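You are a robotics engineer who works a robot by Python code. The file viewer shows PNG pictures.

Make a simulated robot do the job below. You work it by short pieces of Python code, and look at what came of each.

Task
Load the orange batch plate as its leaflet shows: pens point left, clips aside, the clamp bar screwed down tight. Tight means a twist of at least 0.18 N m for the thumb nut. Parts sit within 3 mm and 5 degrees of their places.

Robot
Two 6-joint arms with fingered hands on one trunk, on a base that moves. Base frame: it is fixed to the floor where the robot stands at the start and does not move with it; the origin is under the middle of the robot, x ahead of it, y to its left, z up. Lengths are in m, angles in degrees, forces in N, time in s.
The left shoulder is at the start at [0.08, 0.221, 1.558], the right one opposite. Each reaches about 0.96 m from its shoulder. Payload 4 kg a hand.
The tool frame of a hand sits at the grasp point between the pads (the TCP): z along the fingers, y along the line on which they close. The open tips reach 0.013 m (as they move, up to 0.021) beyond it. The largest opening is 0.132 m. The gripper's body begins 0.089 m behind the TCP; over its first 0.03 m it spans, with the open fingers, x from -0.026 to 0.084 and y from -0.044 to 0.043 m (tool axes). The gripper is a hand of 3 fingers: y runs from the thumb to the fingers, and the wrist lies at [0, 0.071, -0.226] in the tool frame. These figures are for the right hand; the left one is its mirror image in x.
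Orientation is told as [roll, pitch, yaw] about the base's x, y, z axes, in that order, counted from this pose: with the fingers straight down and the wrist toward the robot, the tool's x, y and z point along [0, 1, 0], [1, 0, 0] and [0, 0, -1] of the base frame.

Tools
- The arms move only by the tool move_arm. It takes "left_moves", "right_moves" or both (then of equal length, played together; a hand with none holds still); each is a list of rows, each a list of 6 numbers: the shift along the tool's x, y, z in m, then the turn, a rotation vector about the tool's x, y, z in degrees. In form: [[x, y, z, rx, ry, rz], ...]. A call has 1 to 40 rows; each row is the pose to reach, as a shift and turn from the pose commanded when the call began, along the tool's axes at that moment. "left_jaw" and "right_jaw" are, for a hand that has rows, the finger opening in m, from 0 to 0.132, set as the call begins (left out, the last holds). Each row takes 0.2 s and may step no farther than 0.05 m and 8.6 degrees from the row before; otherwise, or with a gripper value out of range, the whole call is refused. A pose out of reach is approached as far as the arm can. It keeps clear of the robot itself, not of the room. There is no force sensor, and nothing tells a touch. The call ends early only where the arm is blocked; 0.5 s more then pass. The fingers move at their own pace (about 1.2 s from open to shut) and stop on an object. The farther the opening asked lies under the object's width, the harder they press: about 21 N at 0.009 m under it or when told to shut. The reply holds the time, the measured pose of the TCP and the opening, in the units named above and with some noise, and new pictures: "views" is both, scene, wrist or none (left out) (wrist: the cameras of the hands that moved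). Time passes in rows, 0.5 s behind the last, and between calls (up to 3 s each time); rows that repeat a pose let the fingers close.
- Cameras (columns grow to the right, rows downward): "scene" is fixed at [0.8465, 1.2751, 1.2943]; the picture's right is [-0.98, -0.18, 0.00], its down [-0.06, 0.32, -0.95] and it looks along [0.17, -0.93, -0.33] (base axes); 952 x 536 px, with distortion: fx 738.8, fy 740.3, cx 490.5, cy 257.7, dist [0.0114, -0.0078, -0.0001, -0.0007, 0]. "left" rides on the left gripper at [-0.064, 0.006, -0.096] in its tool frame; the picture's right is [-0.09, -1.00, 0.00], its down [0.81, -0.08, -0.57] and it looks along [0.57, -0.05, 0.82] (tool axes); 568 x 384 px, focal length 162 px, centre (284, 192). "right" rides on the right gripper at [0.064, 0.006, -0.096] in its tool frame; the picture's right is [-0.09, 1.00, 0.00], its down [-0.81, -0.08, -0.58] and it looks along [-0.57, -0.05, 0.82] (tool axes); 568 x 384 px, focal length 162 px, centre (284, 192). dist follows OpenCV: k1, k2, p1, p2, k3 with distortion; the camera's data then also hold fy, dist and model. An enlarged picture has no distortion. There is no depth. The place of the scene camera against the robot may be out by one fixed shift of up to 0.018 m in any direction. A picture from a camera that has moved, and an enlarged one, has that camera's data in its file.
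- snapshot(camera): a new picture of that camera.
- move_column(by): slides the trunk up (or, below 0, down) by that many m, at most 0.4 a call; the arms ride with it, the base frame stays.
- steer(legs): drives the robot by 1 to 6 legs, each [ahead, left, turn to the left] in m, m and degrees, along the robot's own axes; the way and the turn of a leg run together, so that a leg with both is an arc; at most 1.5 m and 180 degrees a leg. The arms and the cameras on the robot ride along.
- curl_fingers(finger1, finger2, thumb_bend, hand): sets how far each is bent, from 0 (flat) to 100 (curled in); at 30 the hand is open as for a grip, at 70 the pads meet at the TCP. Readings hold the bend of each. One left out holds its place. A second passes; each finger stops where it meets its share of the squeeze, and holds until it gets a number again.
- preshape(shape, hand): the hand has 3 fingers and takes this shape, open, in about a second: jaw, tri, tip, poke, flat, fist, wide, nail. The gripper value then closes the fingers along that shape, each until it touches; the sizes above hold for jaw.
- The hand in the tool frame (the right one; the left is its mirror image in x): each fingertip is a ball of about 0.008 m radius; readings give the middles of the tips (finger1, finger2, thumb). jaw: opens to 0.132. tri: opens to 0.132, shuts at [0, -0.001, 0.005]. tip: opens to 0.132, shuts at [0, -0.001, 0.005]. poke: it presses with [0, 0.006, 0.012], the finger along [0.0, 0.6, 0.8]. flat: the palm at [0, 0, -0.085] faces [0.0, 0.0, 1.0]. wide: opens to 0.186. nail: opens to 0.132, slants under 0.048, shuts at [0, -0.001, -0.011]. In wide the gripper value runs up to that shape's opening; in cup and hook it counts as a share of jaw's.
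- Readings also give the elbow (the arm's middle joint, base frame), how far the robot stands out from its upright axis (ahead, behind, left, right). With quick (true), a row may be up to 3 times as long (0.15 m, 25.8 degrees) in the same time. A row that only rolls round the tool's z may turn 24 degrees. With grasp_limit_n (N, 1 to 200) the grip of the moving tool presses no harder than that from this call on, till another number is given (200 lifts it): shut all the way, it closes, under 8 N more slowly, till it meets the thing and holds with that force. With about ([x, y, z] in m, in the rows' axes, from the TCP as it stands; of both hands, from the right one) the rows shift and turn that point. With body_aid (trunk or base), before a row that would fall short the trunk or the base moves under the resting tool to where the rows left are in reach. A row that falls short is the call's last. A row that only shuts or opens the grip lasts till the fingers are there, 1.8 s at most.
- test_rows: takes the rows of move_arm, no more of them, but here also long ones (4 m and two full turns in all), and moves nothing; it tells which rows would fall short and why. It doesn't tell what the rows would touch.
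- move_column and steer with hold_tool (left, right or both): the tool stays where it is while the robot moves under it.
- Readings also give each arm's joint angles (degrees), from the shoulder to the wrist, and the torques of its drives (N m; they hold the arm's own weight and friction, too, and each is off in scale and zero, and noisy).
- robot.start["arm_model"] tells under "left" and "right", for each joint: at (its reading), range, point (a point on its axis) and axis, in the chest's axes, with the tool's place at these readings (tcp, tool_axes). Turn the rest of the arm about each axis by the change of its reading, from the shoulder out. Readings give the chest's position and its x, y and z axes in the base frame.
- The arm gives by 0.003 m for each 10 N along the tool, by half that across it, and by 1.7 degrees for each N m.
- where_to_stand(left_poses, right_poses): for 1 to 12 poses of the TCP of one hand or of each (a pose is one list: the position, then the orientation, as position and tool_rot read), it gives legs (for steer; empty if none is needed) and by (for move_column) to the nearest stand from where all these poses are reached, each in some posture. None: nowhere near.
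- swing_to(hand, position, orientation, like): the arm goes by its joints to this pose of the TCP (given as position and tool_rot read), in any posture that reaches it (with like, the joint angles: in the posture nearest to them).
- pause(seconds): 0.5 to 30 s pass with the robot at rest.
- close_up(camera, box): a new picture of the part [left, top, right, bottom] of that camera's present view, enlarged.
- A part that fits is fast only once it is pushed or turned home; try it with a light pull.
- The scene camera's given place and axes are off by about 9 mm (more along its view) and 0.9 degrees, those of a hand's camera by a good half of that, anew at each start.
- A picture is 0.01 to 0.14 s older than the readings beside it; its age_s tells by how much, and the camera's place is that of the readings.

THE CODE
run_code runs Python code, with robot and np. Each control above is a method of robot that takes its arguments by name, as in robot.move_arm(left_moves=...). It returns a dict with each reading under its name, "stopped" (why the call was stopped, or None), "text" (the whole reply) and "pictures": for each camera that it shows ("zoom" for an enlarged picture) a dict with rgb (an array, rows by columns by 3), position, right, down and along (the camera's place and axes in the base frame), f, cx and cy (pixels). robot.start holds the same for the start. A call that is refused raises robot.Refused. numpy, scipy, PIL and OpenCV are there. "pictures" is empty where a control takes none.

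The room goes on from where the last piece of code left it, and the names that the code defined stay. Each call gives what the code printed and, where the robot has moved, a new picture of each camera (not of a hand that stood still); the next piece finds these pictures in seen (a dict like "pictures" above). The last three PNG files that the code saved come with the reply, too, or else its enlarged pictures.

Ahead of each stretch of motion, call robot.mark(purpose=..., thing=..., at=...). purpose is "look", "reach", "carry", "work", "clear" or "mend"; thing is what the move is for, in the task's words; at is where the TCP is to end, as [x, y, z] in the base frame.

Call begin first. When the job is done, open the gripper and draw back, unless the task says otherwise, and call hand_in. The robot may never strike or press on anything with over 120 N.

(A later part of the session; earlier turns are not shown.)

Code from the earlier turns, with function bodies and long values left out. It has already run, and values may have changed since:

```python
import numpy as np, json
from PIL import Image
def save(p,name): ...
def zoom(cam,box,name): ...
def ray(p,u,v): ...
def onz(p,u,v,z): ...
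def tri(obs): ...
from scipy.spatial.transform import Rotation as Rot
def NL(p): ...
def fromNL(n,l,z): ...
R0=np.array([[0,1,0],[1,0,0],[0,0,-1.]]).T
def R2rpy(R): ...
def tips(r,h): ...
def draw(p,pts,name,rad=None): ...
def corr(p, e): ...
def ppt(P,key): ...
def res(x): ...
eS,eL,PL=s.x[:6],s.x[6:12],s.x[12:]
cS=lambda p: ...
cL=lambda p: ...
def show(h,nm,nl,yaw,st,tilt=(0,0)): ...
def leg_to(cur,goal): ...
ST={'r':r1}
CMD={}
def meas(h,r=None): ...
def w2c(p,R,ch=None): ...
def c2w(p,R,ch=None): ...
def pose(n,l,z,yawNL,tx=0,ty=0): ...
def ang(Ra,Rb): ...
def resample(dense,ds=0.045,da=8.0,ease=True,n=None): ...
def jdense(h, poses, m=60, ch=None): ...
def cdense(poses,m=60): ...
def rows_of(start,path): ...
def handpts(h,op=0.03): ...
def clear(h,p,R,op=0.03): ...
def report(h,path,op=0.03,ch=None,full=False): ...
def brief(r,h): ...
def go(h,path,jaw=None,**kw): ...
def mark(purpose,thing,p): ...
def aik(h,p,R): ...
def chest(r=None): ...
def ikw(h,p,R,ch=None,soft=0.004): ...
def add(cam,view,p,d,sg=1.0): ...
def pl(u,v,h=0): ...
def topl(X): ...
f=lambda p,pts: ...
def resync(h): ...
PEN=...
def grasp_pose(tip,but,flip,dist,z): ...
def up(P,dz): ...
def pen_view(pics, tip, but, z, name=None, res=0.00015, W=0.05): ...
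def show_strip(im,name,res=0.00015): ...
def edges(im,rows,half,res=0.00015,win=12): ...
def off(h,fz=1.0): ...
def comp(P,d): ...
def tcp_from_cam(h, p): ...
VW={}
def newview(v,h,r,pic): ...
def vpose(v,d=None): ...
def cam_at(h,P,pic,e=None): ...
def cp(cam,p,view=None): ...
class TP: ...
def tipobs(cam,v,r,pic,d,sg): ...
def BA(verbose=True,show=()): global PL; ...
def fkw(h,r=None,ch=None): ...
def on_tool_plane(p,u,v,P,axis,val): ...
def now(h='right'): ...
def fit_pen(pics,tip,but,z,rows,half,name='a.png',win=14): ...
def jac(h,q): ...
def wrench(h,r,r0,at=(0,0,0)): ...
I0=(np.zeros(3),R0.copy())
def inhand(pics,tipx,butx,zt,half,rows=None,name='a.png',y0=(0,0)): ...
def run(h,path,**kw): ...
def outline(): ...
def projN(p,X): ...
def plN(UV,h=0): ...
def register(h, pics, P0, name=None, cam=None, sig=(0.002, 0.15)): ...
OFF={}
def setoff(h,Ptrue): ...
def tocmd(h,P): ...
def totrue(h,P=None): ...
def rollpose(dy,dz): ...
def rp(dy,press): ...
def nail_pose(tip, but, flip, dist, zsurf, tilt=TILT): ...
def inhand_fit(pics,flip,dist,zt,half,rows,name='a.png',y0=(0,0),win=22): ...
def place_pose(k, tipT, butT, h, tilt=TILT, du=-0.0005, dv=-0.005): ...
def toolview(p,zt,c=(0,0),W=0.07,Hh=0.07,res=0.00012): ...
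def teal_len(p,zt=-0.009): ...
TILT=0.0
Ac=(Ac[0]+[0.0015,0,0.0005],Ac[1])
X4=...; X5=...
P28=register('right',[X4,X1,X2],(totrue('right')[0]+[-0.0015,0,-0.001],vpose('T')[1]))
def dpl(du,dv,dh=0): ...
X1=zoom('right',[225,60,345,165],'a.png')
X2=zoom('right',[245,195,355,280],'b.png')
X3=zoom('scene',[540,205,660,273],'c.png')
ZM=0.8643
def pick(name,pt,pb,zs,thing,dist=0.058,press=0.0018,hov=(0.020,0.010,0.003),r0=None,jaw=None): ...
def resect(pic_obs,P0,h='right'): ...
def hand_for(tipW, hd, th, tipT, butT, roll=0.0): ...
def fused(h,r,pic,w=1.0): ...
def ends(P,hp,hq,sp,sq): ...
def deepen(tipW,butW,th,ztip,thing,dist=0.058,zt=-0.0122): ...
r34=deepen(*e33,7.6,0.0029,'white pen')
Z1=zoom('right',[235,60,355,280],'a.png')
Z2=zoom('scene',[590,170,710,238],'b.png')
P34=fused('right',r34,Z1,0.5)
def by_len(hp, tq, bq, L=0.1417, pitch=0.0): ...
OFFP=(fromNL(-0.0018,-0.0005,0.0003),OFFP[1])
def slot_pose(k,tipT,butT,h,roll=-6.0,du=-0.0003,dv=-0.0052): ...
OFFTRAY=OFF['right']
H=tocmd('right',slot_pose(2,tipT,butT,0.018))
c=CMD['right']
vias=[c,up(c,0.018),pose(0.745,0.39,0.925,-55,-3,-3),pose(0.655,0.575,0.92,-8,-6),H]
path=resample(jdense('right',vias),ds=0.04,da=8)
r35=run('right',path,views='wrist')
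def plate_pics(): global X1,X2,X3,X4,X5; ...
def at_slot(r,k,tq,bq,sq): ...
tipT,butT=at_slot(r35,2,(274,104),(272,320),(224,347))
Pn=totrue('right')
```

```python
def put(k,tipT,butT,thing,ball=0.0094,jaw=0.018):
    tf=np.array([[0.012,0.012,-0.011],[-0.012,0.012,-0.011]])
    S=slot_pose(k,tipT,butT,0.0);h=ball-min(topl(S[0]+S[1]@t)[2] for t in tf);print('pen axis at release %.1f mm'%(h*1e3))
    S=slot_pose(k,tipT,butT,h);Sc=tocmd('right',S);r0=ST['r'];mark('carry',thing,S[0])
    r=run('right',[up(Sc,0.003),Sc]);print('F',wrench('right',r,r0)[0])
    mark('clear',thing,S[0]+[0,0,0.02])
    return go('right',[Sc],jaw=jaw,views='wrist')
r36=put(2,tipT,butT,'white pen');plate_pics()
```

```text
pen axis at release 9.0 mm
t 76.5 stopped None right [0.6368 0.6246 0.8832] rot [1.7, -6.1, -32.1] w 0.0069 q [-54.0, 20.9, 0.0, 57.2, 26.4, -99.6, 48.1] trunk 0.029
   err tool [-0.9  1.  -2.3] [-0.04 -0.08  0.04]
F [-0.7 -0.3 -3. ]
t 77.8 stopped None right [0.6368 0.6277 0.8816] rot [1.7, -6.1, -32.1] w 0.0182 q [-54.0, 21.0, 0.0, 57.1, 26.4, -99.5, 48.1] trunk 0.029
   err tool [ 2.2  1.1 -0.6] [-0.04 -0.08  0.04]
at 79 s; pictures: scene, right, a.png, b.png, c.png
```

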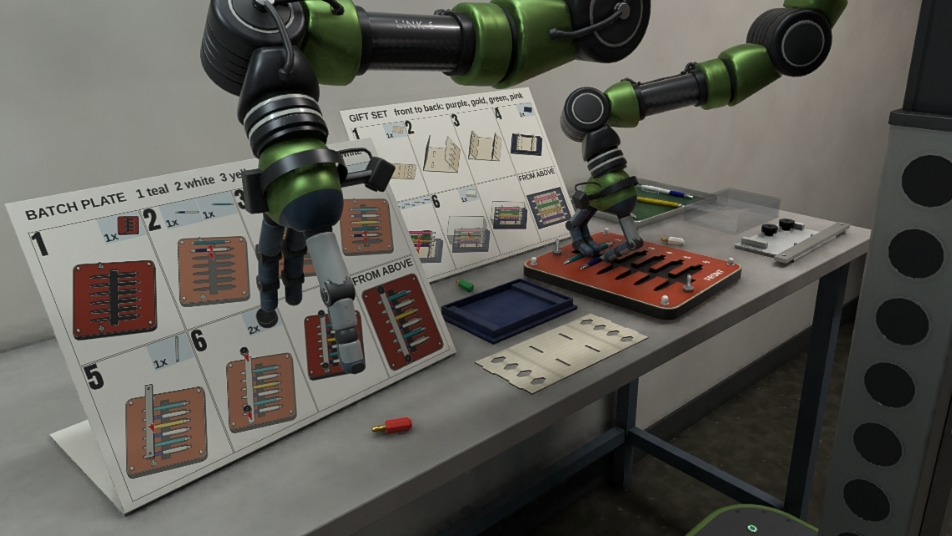

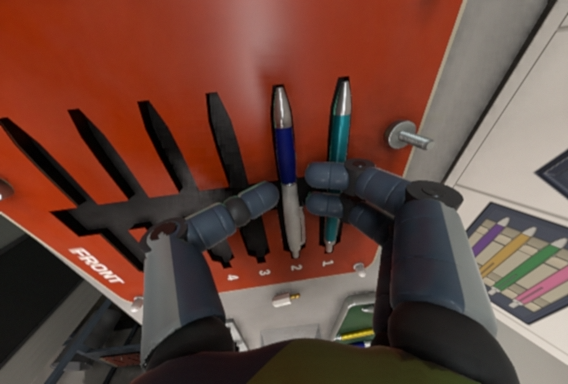

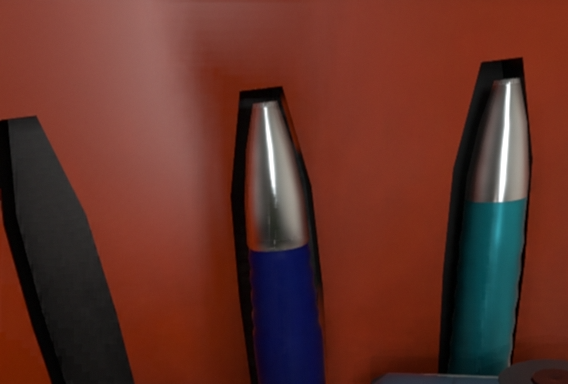

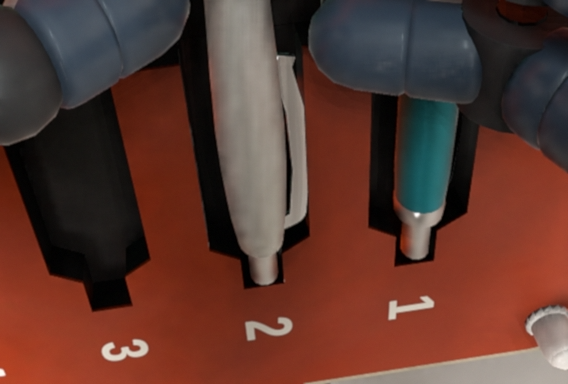

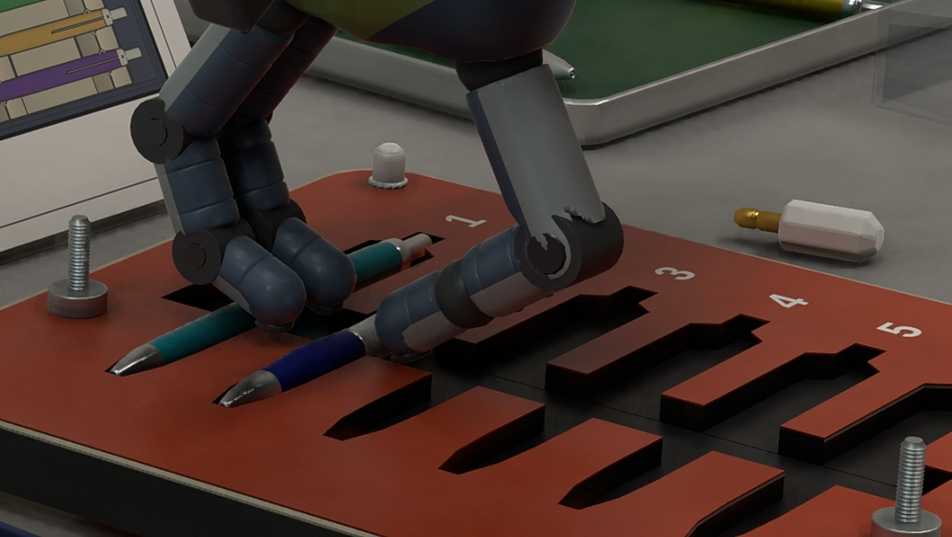

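```python
print(PEN); print(OFF); print(NL(CMD['right'][0]), R2rpy(CMD['right'][1])); print(ST['r']['text'])
```

```text
{'tealN': (array([ 0.7029, -0.2893,  0.8705]), array([ 0.8121, -0.3806,  0.8705])), 'whiteC': (array([ 0.7016, -0.3371,  0.87  ]), array([ 0.8205, -0.4199,  0.87  ])), 'yellow': (array([ 0.8461, -0.3198,  0.87  ]), array([ 0.7161, -0.2609,  0.87  ])), 'whiteB': (array([ 0.9134, -0.2902,  0.8707]), array([ 0.7983, -0.2081,  0.8707]))}
{'right': (array([-0.0002,  0.0024, -0.0006]), array([[ 1.    ,  0.0006,  0.004 ],
       [-0.0006,  1.    ,  0.0043],
       [-0.004 , -0.0043,  1.    ]]))}
[0.6359 0.6255 0.8809] [  1.7803  -6.0639 -32.0576]
time_s: 77.8
left_position: [1.1012, 0.7633, 1.0453]
left_tool_rot: [-0.2, 0.2, -44.2]
left_grip_width: 0.1321
left_shape: jaw
left_bend: [30.0, 30.0, 30.0]
left_fingertips: [[-0.0119, 0.0736, 0.0058], [0.0131, 0.0741, 0.0052], [-0.0001, -0.075, 0.0038]]
left_joint angles: [79.6, 37.9, 0.0, 56.2, -40.2, -94.9, -90.4]
left_joint torques: [-0.19, 19.22, -0.8, 9.9, -0.46, 0.22, -0.13]
left_elbow: [0.8986, 0.4803, 1.2894]
right_position: [0.8853, 0.1258, 0.8816]
right_tool_rot: [1.7, -6.1, -32.1]
right_grip_width: 0.0182
right_shape: nail
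right_bend: [70.0, 70.0, 49.0]
right_fingertips: [[0.0128, 0.0166, -0.0112], [-0.0122, 0.0171, -0.0099], [0.0001, -0.0173, -0.0125]]
right_joint angles: [-54.0, 21.0, 0.0, 57.1, 26.4, -99.5, 48.1]
right_joint torques: [-0.21, 14.02, -0.19, 5.26, 0.46, -0.48, -0.17]
right_elbow: [0.6065, 0.0002, 1.2218]
right joints allow a turn about the tool's z of: [120.0, -230.0]
trunk travel left (down, up): [-0.811, 0.029]
robot x, y, heading: [0.5127, 0.1674, -36.5]
stands out: [0.44, 0.29, 0.868, 0.317]
chest position: [0.5153, 0.1728, 1.5586]
chest axes: [[0.8023, -0.5969, -0.0014], [0.5969, 0.8023, -0.0026], [0.0026, 0.0013, 1.0]]
at 79 s; pictures: none, as the robot has not moved
```

```python
S0=zoom('scene',[590,150,770,250],'a.png'); S1=zoom('scene',[545,205,695,290],'b.png'); p=robot.snapshot(camera='scene')['pictures']['scene']; save(p,'c.png')
print(list(VW.keys()))
```

```text
['L1', 'L2', 'R0', 'R1', 'R2', 'R3', 'R4', 'R5', 'R6', 'R7', 'R8', 'T', 'R9']
at 79 s; pictures: a.png, b.png, c.png
```

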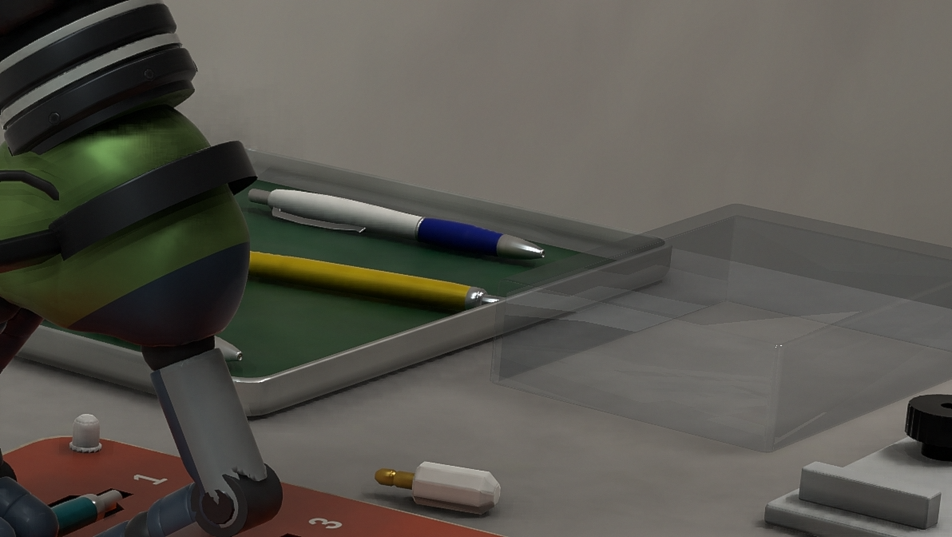

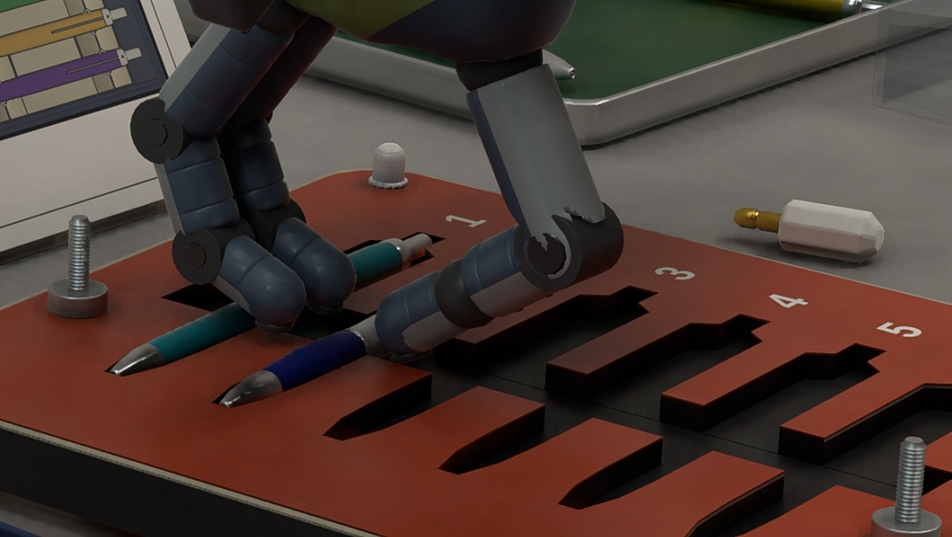

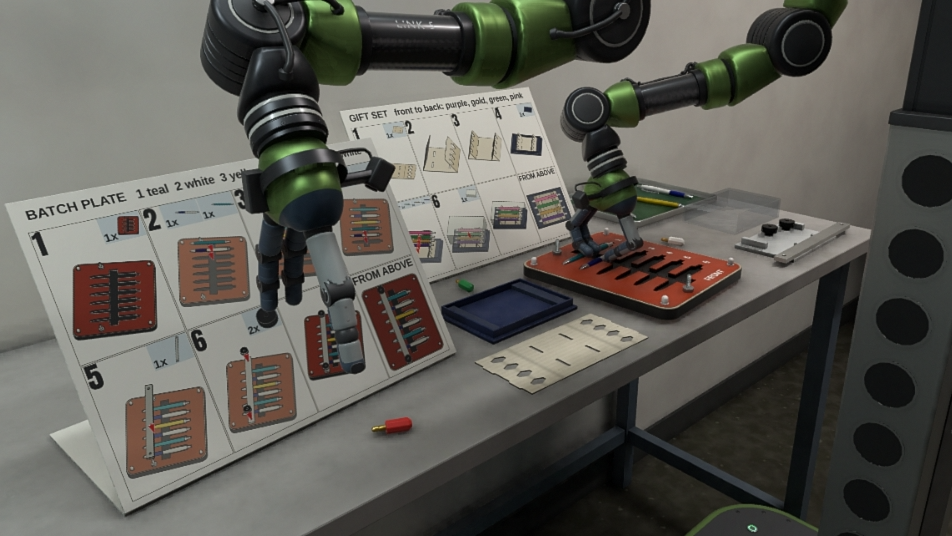

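```python
print(OFFTRAY, OFFP)
pt,pb=PEN['yellow']; print(NL(pt),NL(pb))
S0c=cp('scene',S0)
for q in [(470,298),(486,299),(505,301),(255,264)]:
    print(q,NL(onz(S0c,*q,ZM+0.0055)))
for q in [(493,381),(773,450)]: print('box foot',NL(onz(S0c,*q,0.86)))
for q in [(500,303),(735,205),(779,346)]: print('box top',NL(onz(S0c,*q,0.901)))
OFFplate=OFF['right']
G=nail_pose(pt,pb,False,0.058,ZM,0.0)
c=CMD['right']
OFF['right']=OFFTRAY if isinstance(OFFTRAY,tuple) else OFF['right']
H=tocmd('right',up(G,0.03))
OFF['right']=OFFplate
path=[up(c,0.008)]+resample(jdense('right',[up(c,0.008),up(c,0.024),pose(0.69,0.53,0.93,-22),pose(0.785,0.33,0.93,-64),up(H,0.008),H]),ease=True)
report('right',path,full=True)
print(robot.test_rows(right_moves=rows_of(c,path))['text'])
```

```text
(array([-0.0018,  0.0016,  0.0004]), array([[ 1.    ,  0.    , -0.0012],
       [-0.    ,  1.    ,  0.0006],
       [ 0.0012, -0.0006,  1.    ]])) (array([-0.0017,  0.0007,  0.0003]), array([[ 1.    ,  0.0035,  0.0053],
       [-0.0035,  1.    ,  0.0017],
       [-0.0053, -0.0018,  1.    ]]))
[0.8703 0.2462 0.87  ] [0.7308 0.2162 0.87  ]
(470, 298) [0.75   0.2211 0.8698]
(486, 299) [0.7447 0.2177 0.8698]
(505, 301) [0.7379 0.2148 0.8698]
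(255, 264) [0.8403 0.2414 0.8698]
box foot [0.6977 0.2831 0.86  ]
box foot [0.5802 0.2827 0.86  ]
box top [0.6789 0.3134 0.901 ]
box top [0.6931 0.1228 0.901 ]
box top [0.5789 0.2895 0.901 ]
[0.636 0.626 0.889] [ 2. -6.  4.] [ -54.   20.    0.   59.   27. -101.   48.]
[0.636 0.623 0.91 ] [ 2. -6.  3.] [ -53.   19.    0.   65.   27. -104.   51.]
[0.648 0.599 0.922] [ 1. -4. -4.] [ -49.   16.    0.   71.   30. -107.   56.]
[0.664 0.572 0.927] [  1.  -2. -12.] [ -45.   15.    0.   73.   33. -108.   60.]
[0.683 0.542 0.929] [  0.  -0. -19.] [ -39.   13.    0.   75.   35. -108.   63.]
[0.703 0.508 0.931] [ -0.   0. -27.] [ -34.   12.    0.   77.   36. -108.   66.]
[0.722 0.473 0.931] [ -1.   0. -35.] [ -28.   10.    0.   79.   37. -107.   69.]
[0.739 0.438 0.931] [ -1.   1. -43.] [ -22.    9.    0.   80.   38. -107.   71.]
[0.756 0.401 0.931] [ -1.   0. -50.] [ -17.    8.    0.   82.   38. -106.   73.]
[0.772 0.362 0.93 ] [ -1.   0. -58.] [ -10.    8.    0.   82.   38. -104.   74.]
[0.789 0.321 0.93 ] [  0.  -0. -65.] [  -4.    8.    0.   82.   38. -103.   74.]
[0.803 0.28  0.925] [  0.  -0. -72.] [   1.    8.    0.   80.   38. -102.   73.]
[0.813 0.24  0.91 ] [  0.  -0. -77.] [  7.  10.   0.  76.  38. -99.  72.]
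[0.816 0.233 0.89 ] [ -0.   0. -78.] [  8.  12.   0.  71.  38. -97.  70.]
right 14 rows, joint margin 7.0 {'wall': 0.074, 'leaf2': 0.062, 'leaf1': 0.281, 'box': 0.084, 'nuts': 0.162, 'studs': 0.026}
every row is in reach
right fingertips at the last pose, as now bent (base frame): [[0.798, -0.317, 0.902], [0.776, -0.307, 0.901], [0.801, -0.28, 0.903]]
at 79 s; pictures: scene
```

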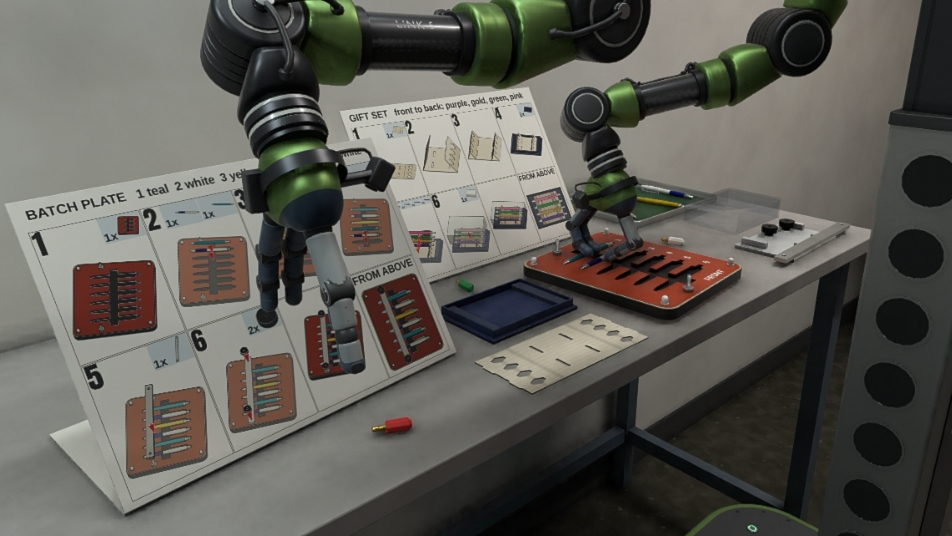

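```python
mark('reach','yellow pen',G[0])
r=run('right',path,views='wrist');OFF['right']=OFFTRAY
hp=r['pictures']['right']
Z1=zoom('right',[235,60,355,280],'a.png');Z2=zoom('scene',[590,170,710,238],'b.png');Z3=zoom('right',[200,170,400,330],'c.png')
```

```text
t 82.7 stopped None right [0.8162 0.2313 0.8932] rot [-0.4, 0.0, -114.3] w 0.0179 q [7.6, 11.4, 0.0, 71.5, 37.7, -97.2, 70.2] trunk 0.029
   err tool [-0.3  2.  -2.8] [-0.01 -0.32 -0.06]
at 84 s; pictures: scene, right, a.png, b.png, c.png
```

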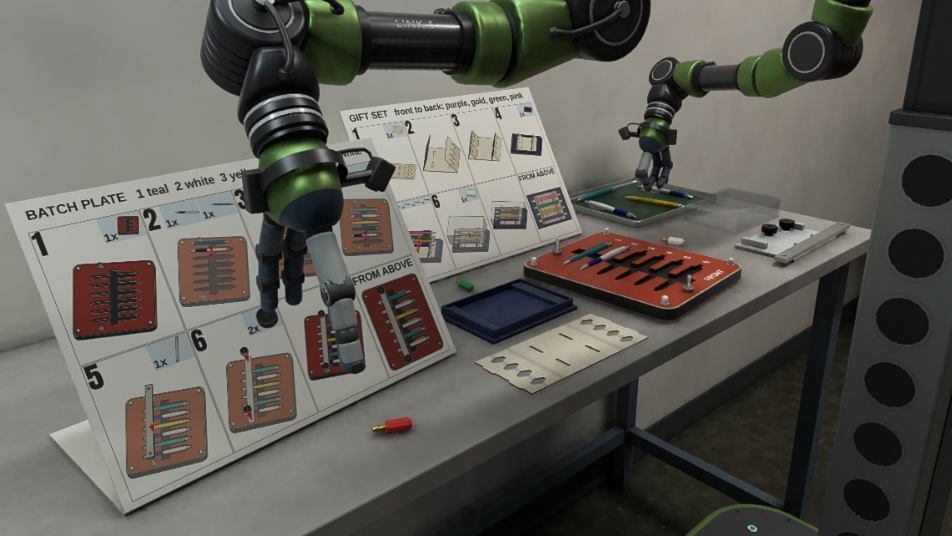

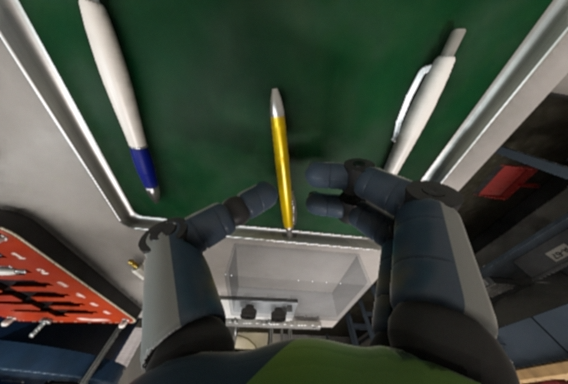

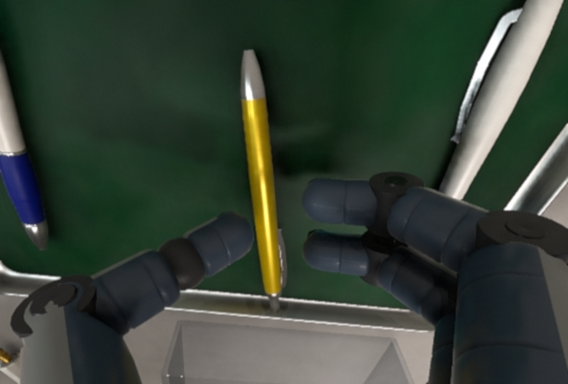

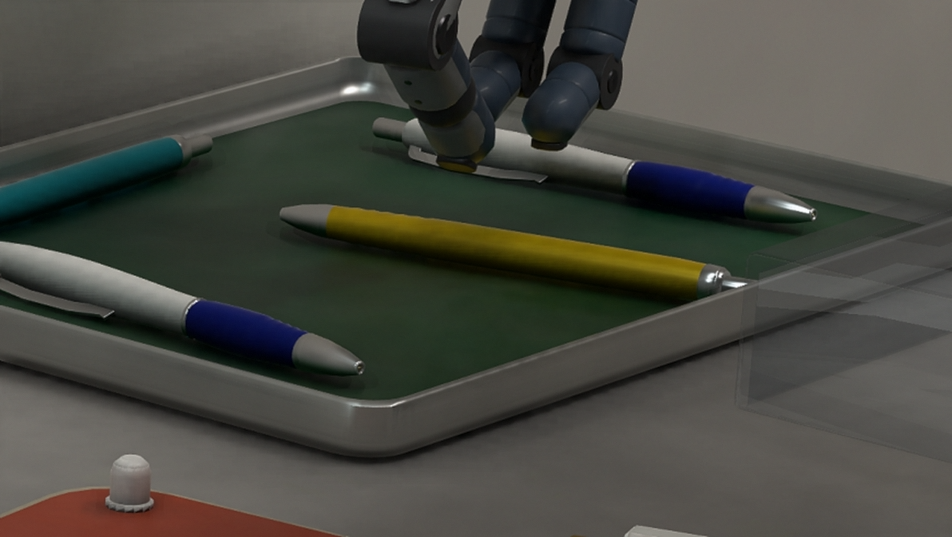

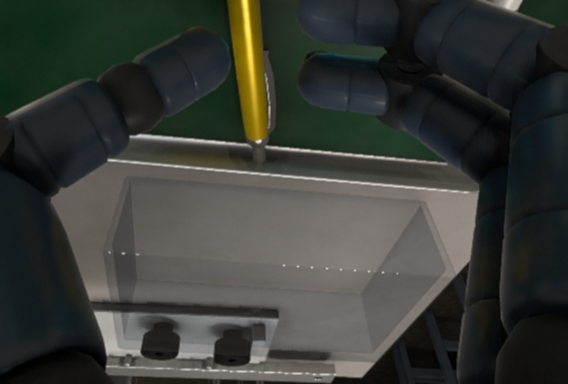

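```python
ps=[robot.snapshot(camera='right') for i in range(4)]
print(ps[0].keys())
cs=[tcp_from_cam('right',p['pictures']['right']) for p in ps]+[tcp_from_cam('right',Z1),tcp_from_cam('right',Z3)]
for c_ in cs: print(NL(c_[0]),R2rpy(c_[1]))
print('true exp',NL(totrue('right')[0]),R2rpy(totrue('right')[1]))
P=(np.mean([c_[0] for c_ in cs],0),Rot.from_matrix([c_[1] for c_ in cs]).mean().as_matrix())
z1=cam_at('right',P,Z1);z3=cam_at('right',P,Z3);s2=cp('scene',Z2)
X,e=tri([(z1,249,51),(s2,281,214)]);print('tip',NL(X),e)
X,e=tri([(z1,254,98),(s2,329,220)]);print('cone end',NL(X),e)
X,e=tri([(z3,256,142),(s2,702,280)]);print('barrel end',NL(X),e)
pt,pb,bk=fit_pen([z1],pt,pb,ZM+0.0052,list(range(250,900,50)),0.0052,'a.png')
print(NL(pt),NL(pb))
for q in [(115,160),(260,173),(470,192)]: print('rim',NL(onz(z3,*q,0.876)))
for q in [(127,178),(260,189),(425,203)]: print('box foot',NL(onz(z3,*q,0.86)))
for q in [(105,253),(285,266),(447,276)]: print('box top',NL(onz(z3,*q,0.901)))
```

```text
dict_keys(['stopped', 'text', 'taken', 'pictures'])
[0.8158 0.2334 0.8918] [  -0.1349    0.0502 -114.3165]
[0.8158 0.2334 0.8918] [  -0.1349    0.0502 -114.3165]
[0.8158 0.2334 0.8918] [  -0.1349    0.0502 -114.3165]
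[0.8158 0.2334 0.8918] [  -0.1349    0.0502 -114.3165]
[0.8157 0.2333 0.8919] [  -0.1342    0.0555 -114.3436]
[0.8158 0.2334 0.8918] [  -0.1349    0.0502 -114.3165]
true exp [0.8138 0.2336 0.8908] [   0.        0.     -114.3632]
tip [0.8694 0.2506 0.8705] [0.000923043697578528, 0.0009230436975786382]
cone end [0.8547 0.2477 0.871 ] [0.00046962075942564294, 0.00046962075942591454]
barrel end [0.7467 0.2267 0.8723] [0.000586576293709306, 0.0005865762937094103]
[[250.0, -0.1, 9.0], [300.0, 0.6, 10.3], [350.0, 0.0, 8.8], [400.0, -0.0, 8.5], [450.0, -0.4, 11.7], [500.0, -1.1, 10.3], [550.0, -1.1, 10.3], [600.0, -1.0, 10.4], [650.0, -0.1, 12.3], [700.0, -1.1, 10.3], [750.0, -0.1, 8.4], [800.0, -0.1, 8.4], [850.0, -0.1, 8.4]]
[0.8702 0.245  0.8695] [0.7305 0.2199 0.8695]
rim [0.7306 0.2882 0.876 ]
rim [0.7295 0.2223 0.876 ]
rim [0.7276 0.12   0.876 ]
box foot [0.696  0.2889 0.86  ]
box foot [0.6952 0.2171 0.86  ]
box foot [0.6938 0.123  0.86  ]
box top [0.6978 0.2883 0.901 ]
box top [0.6964 0.2067 0.901 ]
box top [0.6966 0.129  0.901 ]
at 84 s; pictures: a.png
```

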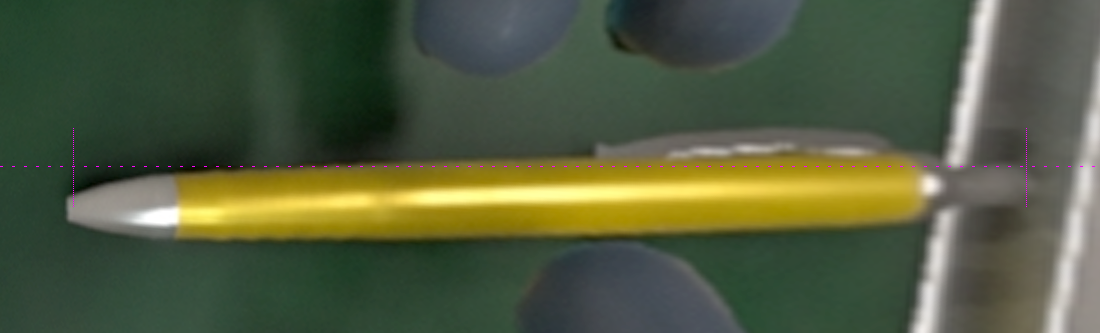

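```python
pt=fromNL(0.870,0.251,ZM+0.0055);pb=fromNL(0.731,0.2225,ZM+0.0055)
pt,pb,bk=fit_pen([z1],pt,pb,ZM+0.0055,list(range(250,600,35))+[880,900],0.0053,'a.png',win=10)
print(NL(pt),NL(pb))
```

```text
[[250.0, -0.0, 10.3], [285.0, -0.1, 10.5], [320.0, 0.0, 10.6], [355.0, 0.1, 10.8], [390.0, -0.0, 11.2], [425.0, -0.1, 11.4], [460.0, 0.0, 11.3], [495.0, 0.0, 11.2], [530.0, -0.0, 11.2], [565.0, -0.1, 11.4], [880.0, -0.1, 10.0], [900.0, 0.1, 10.3]]
[0.8699 0.2515 0.8698] [0.7309 0.223  0.8698]
at 84 s; pictures: a.png
```

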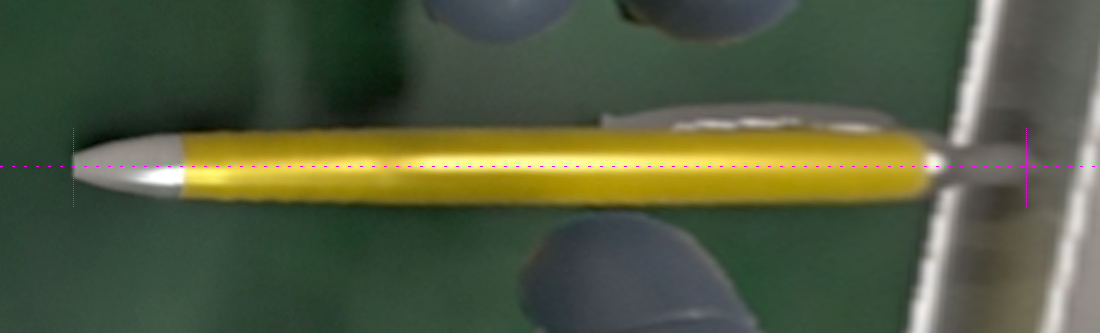

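```python
PEN['yellow']=(pt,pb)
setoff('right',(np.r_[P[0][:2],CMD['right'][0][2]+0.0007],P[1]))
r,r0=pick('yellow',pt,pb,ZM,'yellow pen',hov=(0.018,0.008,0.002))
Z1=zoom('right',[235,60,355,280],'a.png');Z2=zoom('scene',[590,170,710,238],'b.png')
```

```text
t 85.0 stopped None right [0.8125 0.2398 0.8605] rot [0.3, -0.2, -115.1] w 0.0181 q [6.6, 11.8, 0.0, 65.6, 37.7, -91.4, 67.8] trunk 0.029
   err tool [-0.9 -1.5 -2.2] [-0.16  0.24  0.14]
[[0.0128, 0.0166, -0.0112], [-0.0122, 0.0171, -0.0099], [-0.0005, -0.0174, -0.0129]] F [-1.3 -0.3 -4.2]
at 85 s; pictures: scene, right, a.png, b.png
```

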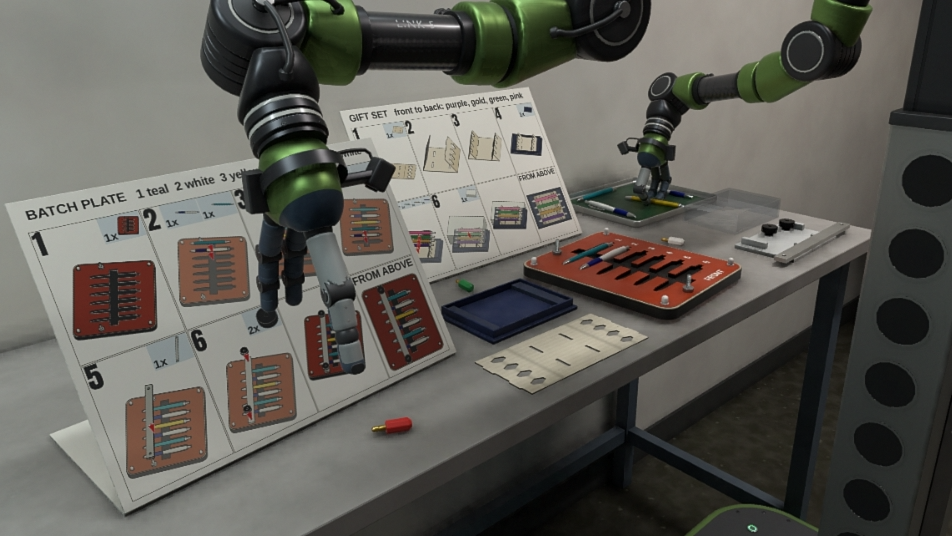

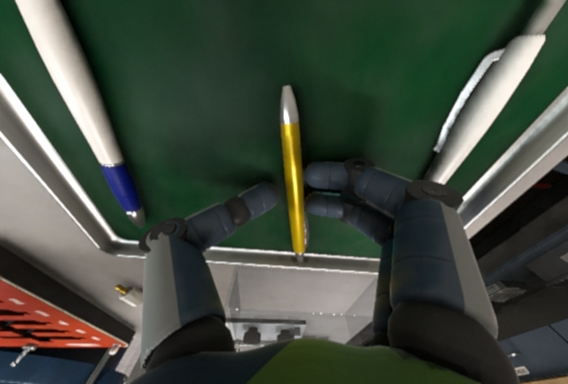

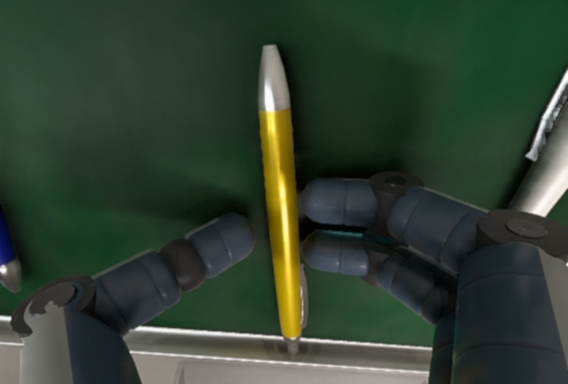

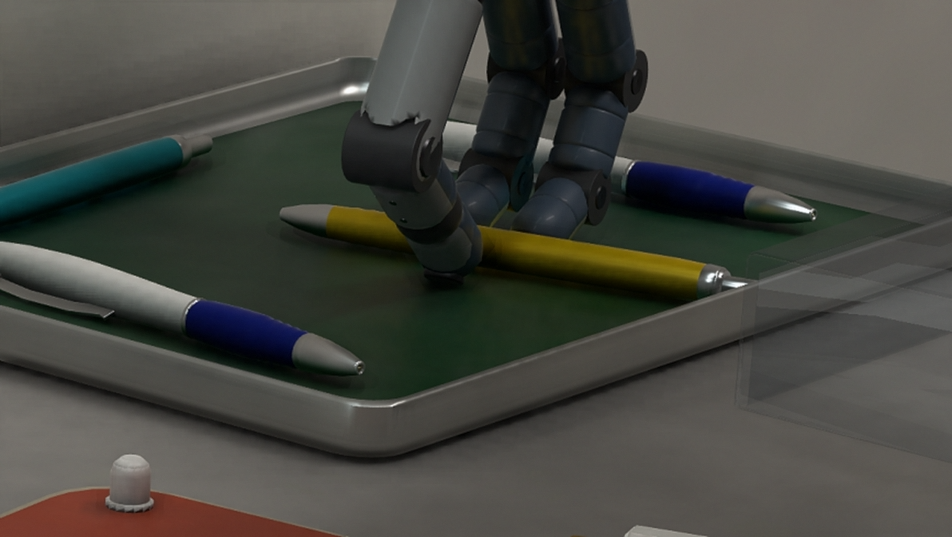

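```python
r=go('right',[CMD['right']],jaw=0.0,grasp_limit_n=5,views='wrist');print(r['right_fingertips'],'F',wrench('right',r,r0)[0])
Z1=zoom('right',[235,60,355,280],'b.png');Z2=zoom('scene',[590,170,710,238],'c.png')
tT,bT,bk=inhand_fit([Z1],False,0.058,-0.0095,0.0054,[200,230,260,290,320,350,380,860,880,900],'a.png',win=12)
print(tT,bT)
```

```text
t 86.2 stopped None right [0.8122 0.2385 0.8623] rot [0.3, -0.1, -115.0] w 0.0092 q [6.7, 11.9, 0.0, 65.4, 37.8, -91.3, 67.6] trunk 0.029
   err tool [-1.5 -0.2 -4. ] [-0.05  0.24  0.04]
[[0.0117, 0.011, -0.0104], [-0.0116, 0.0114, -0.0109], [0.0007, -0.0129, -0.0138]] F [-0.2 -1.1 -4.3]
[[200.0, 0.2, 9.7], [230.0, 0.2, 10.1], [260.0, 0.1, 10.2], [290.0, 0.1, 10.5], [320.0, 0.1, 10.5], [350.0, -0.1, 10.5], [380.0, -0.7, 10.0], [860.0, -0.7, 10.8], [880.0, -0.7, 10.4], [900.0, -0.2, 11.1]]
[ 0.0579 -0.0006 -0.0095] [-0.0839 -0.0026 -0.0095]
at 86 s; pictures: scene, right, b.png, c.png, a.png
```

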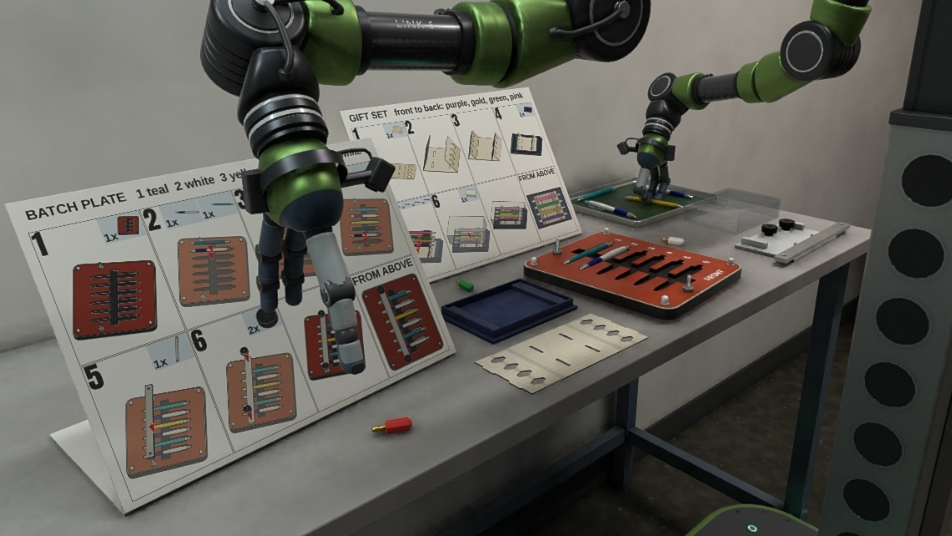

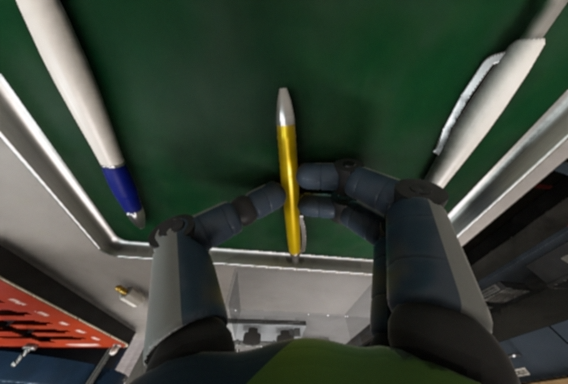

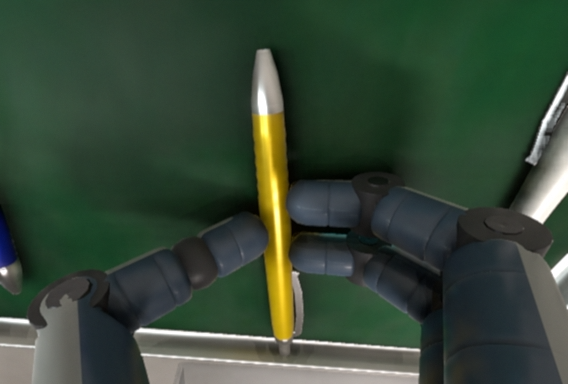

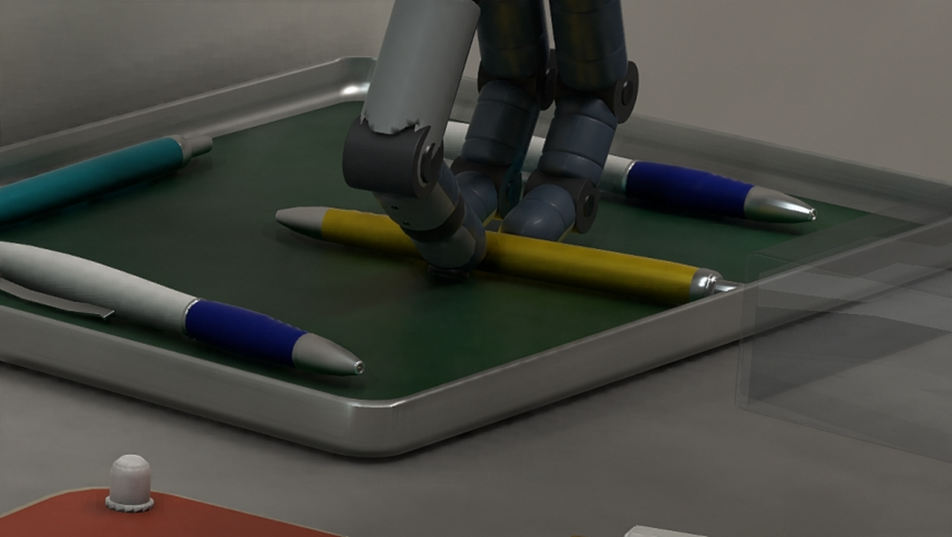

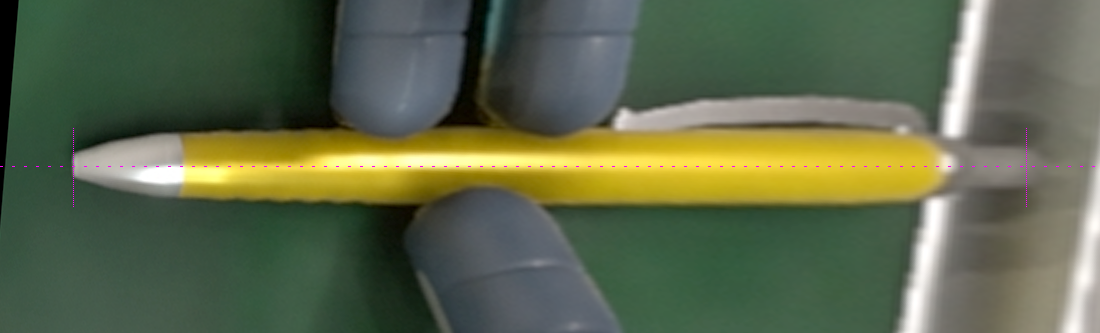

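```python
P=fused('right',r,Z1);print(NL(P[0]),NL(totrue('right')[0]))
tipT=np.array([0.0584,-0.0006,-0.0097]);butT=np.array([-0.0836,-0.0022,-0.0097])
tW=P[0]+P[1]@tipT;bW=P[0]+P[1]@butT;print(NL(tW),NL(bW))
d=(tW-bW);d[2]=0;d/=np.linalg.norm(d);hd=np.degrees(np.arctan2(NL(d)[1],NL(d)[0]));print(hd)
steps=[(0,2,6.8),(-0.5,5,5.5),(3,8,4.6),(13,9,4.4),(24,8.8,4.0),(29.5,7.7,2.8)]
pp=[hand_for(np.r_[(tW-d*s/1e3)[:2],ZM+h/1e3],hd,th,tipT,butT) for s,th,h in steps]
for p_ in pp: print(NL(p_[0]+p_[1]@tipT),NL(p_[0]+p_[1]@butT))
mark('carry','yellow pen',pp[-1][0]);r0=r
r=run('right',[tocmd('right',p_) for p_ in pp],views='wrist');print(r['right_fingertips'])
Z1=zoom('right',[235,60,355,280],'a.png');Z2=zoom('scene',[600,170,720,238],'b.png')
```

```text
[0.8127 0.2394 0.8607] [0.8133 0.2386 0.859 ]
[0.8698 0.2517 0.8706] [0.7303 0.2249 0.8701]
10.86386135459057
[0.8698 0.2517 0.8711] [0.7304 0.2249 0.8761]
[0.8703 0.2518 0.8698] [0.7313 0.2251 0.8822]
[0.8668 0.2511 0.8689] [0.7287 0.2246 0.8887]
[0.857  0.2492 0.8687] [0.7193 0.2228 0.8909]
[0.8462 0.2472 0.8683] [0.7084 0.2207 0.89  ]
[0.8408 0.2461 0.8671] [0.7026 0.2196 0.8861]
t 88.3 stopped None right [0.7825 0.234  0.8675] rot [-7.5, -0.2, -115.0] w 0.0042 q [6.5, 11.5, 0.0, 66.8, 35.7, -97.6, 73.2] trunk 0.029
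   err tool [-1.1 -0.5 -2.8] [-0.24  0.14 -0.01]
[[0.0118, 0.0097, -0.0104], [-0.0121, 0.0096, -0.0106], [0.0001, -0.0112, -0.0131]]
at 88 s; pictures: scene, right, a.png, b.png
```

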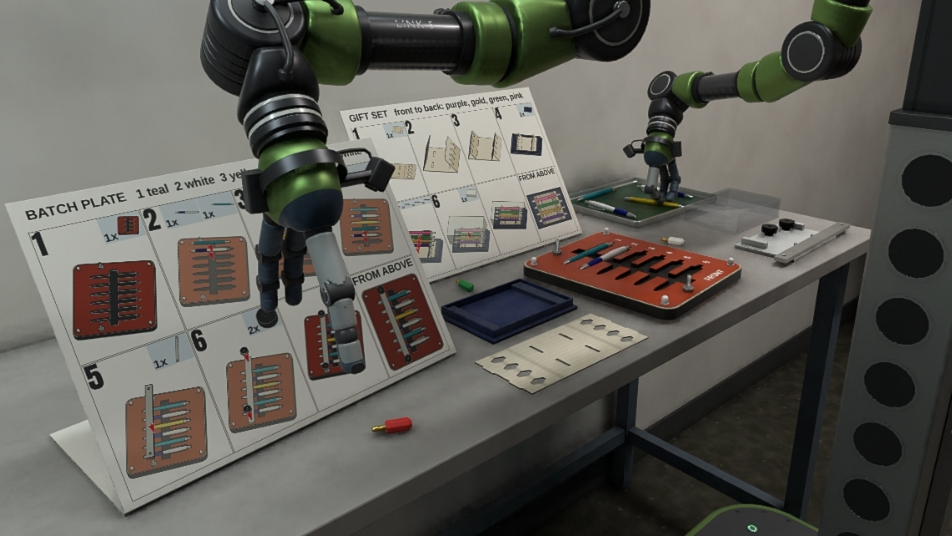

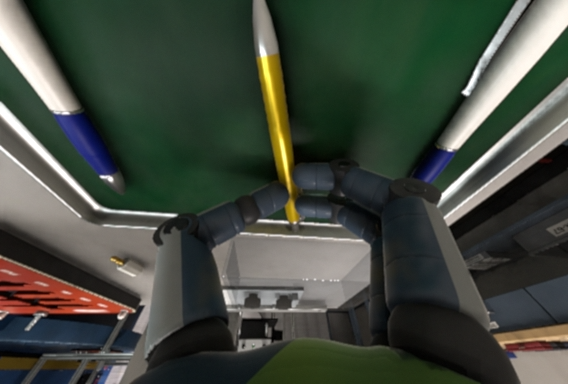

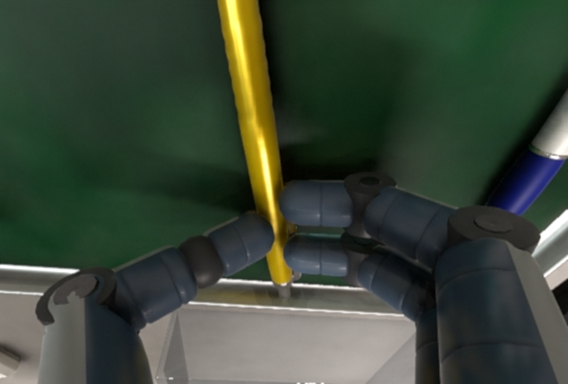

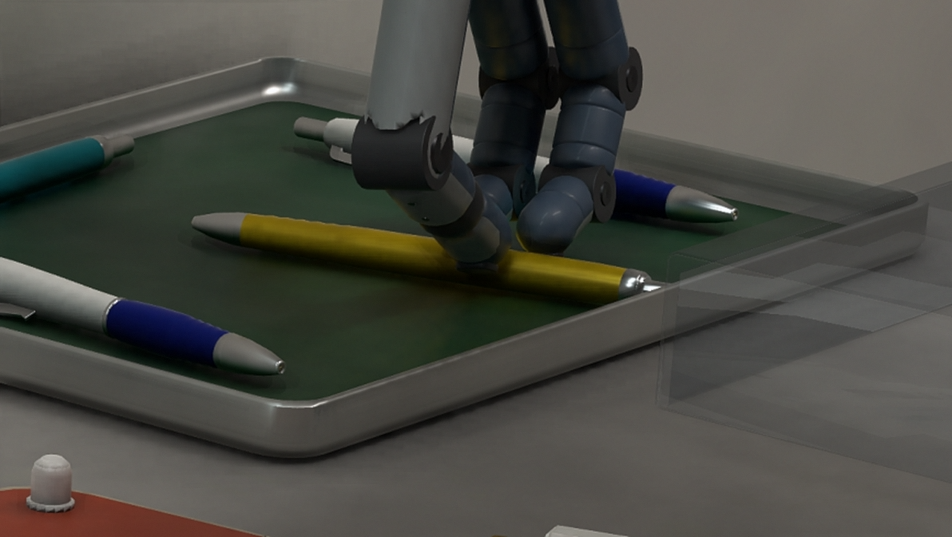

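```python
A=zoom('right',[262,170,342,232],'a.png');B=zoom('scene',[646,180,690,210],'b.png');C=zoom('scene',[245,280,385,385],'c.png')
print(r['text'])
```

```text
time_s: 88.3
left_position: [1.1014, 0.7632, 1.0452]
left_tool_rot: [-0.2, 0.2, -44.2]
left_grip_width: 0.1321
left_shape: jaw
left_bend: [30.0, 30.0, 30.0]
left_fingertips: [[-0.0119, 0.0736, 0.0058], [0.0131, 0.0741, 0.0052], [-0.0001, -0.075, 0.0038]]
left_joint angles: [79.7, 38.2, 0.0, 55.6, -40.1, -94.7, -90.3]
left_joint torques: [-0.04, 19.13, -0.56, 10.71, -0.46, 0.02, -0.22]
left_elbow: [0.8994, 0.4816, 1.2887]
right_position: [0.7682, -0.2773, 0.8675]
right_tool_rot: [-7.5, -0.2, -115.0]
right_grip_width: 0.0042
right_shape: nail
right_bend: [74.0, 74.0, 56.0]
right_fingertips: [[0.0118, 0.0097, -0.0104], [-0.0121, 0.0096, -0.0106], [0.0001, -0.0112, -0.0131]]
right_joint angles: [6.5, 11.5, 0.0, 66.8, 35.7, -97.6, 73.2]
right_joint torques: [-0.29, 8.86, -0.12, 4.8, 0.15, -0.5, -0.04]
right_elbow: [0.5248, -0.1304, 1.1987]
right joints allow a turn about the tool's z of: [90.0, -50.0]
trunk travel left (down, up): [-0.811, 0.029]
robot x, y, heading: [0.5127, 0.1673, -36.5]
stands out: [0.58, 0.29, 0.868, 0.324]
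chest position: [0.514, 0.1708, 1.5583]
chest axes: [[0.8023, -0.5969, -0.0017], [0.5969, 0.8023, -0.0017], [0.0024, 0.0003, 1.0]]
at 88 s; pictures: a.png, b.png, c.png
```

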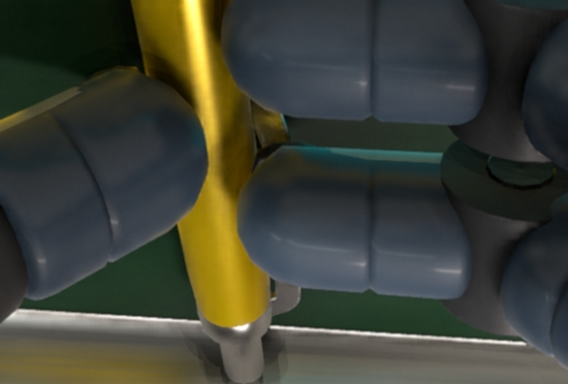

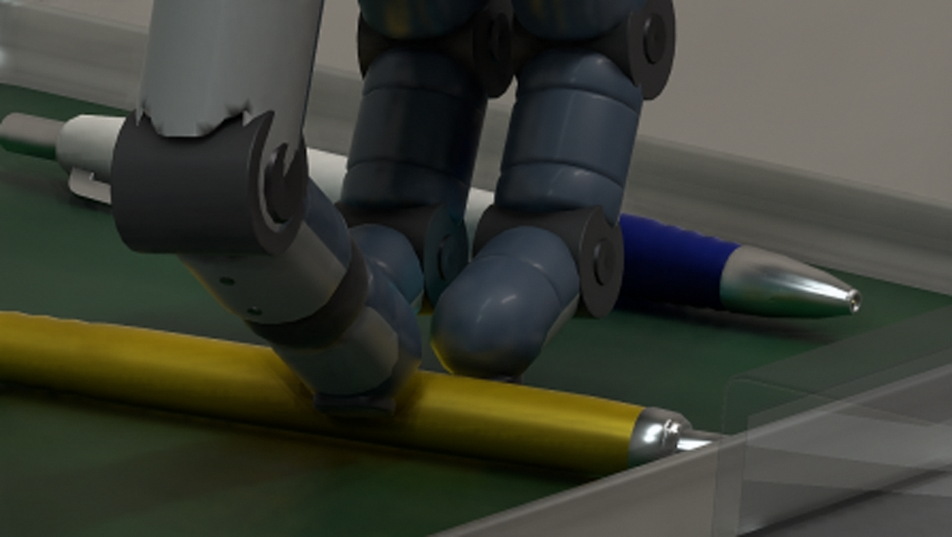

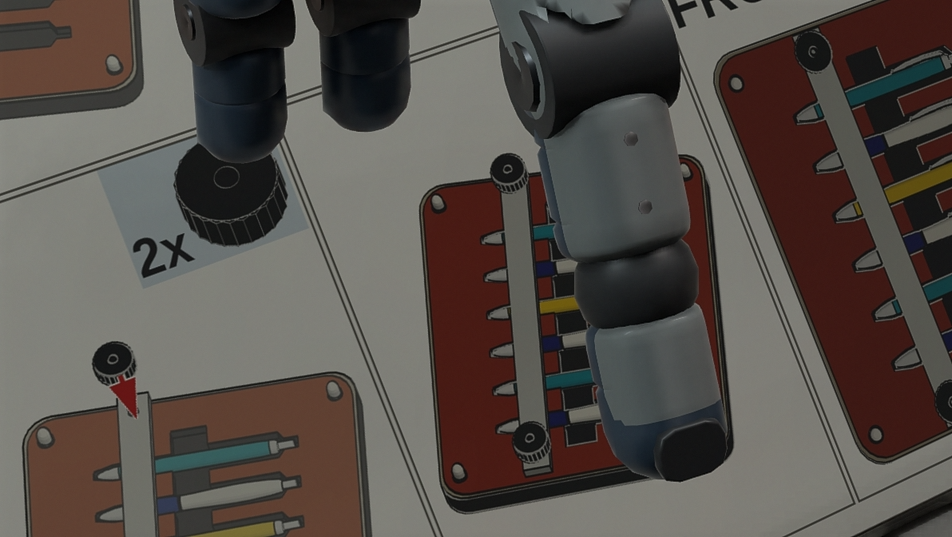

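```python
print(TILT)
Z4=zoom('right',[215,0,335,120],'c.png')
P=fused('right',r,Z1);print(NL(P[0]),NL(totrue('right')[0]))
z1=cam_at('right',P,Z1);z4=cam_at('right',P,Z4);hp=cam_at('right',P,r['pictures']['right'])
pt,pb=PEN['yellow']
pt2,pb2,bk=fit_pen([z4,z1,hp],pt,pb,ZM+0.0055,[200,230,260,290,320,350,380,420,460,500,540,580],0.0054,'a.png',win=22)
print(NL(pt2),NL(pb2))
```

```text
0.0
[0.7823 0.2346 0.8664] [0.7829 0.2337 0.8653]
[[200.0, -1.0, 10.5], [230.0, -1.1, 10.7], [260.0, -0.1, 8.7], [290.0, -0.1, 8.8], [320.0, -0.2, 9.0], [350.0, -0.1, 9.1], [380.0, 0.5, 10.1], [420.0, -0.3, 11.6], [460.0, 0.3, 12.1], [500.0, -0.4, 11.3], [540.0, 0.8, 10.3], [580.0, 0.4, 9.8]]
[0.8685 0.2567 0.8698] [0.7331 0.2142 0.8698]
at 88 s; pictures: c.png, a.png
```

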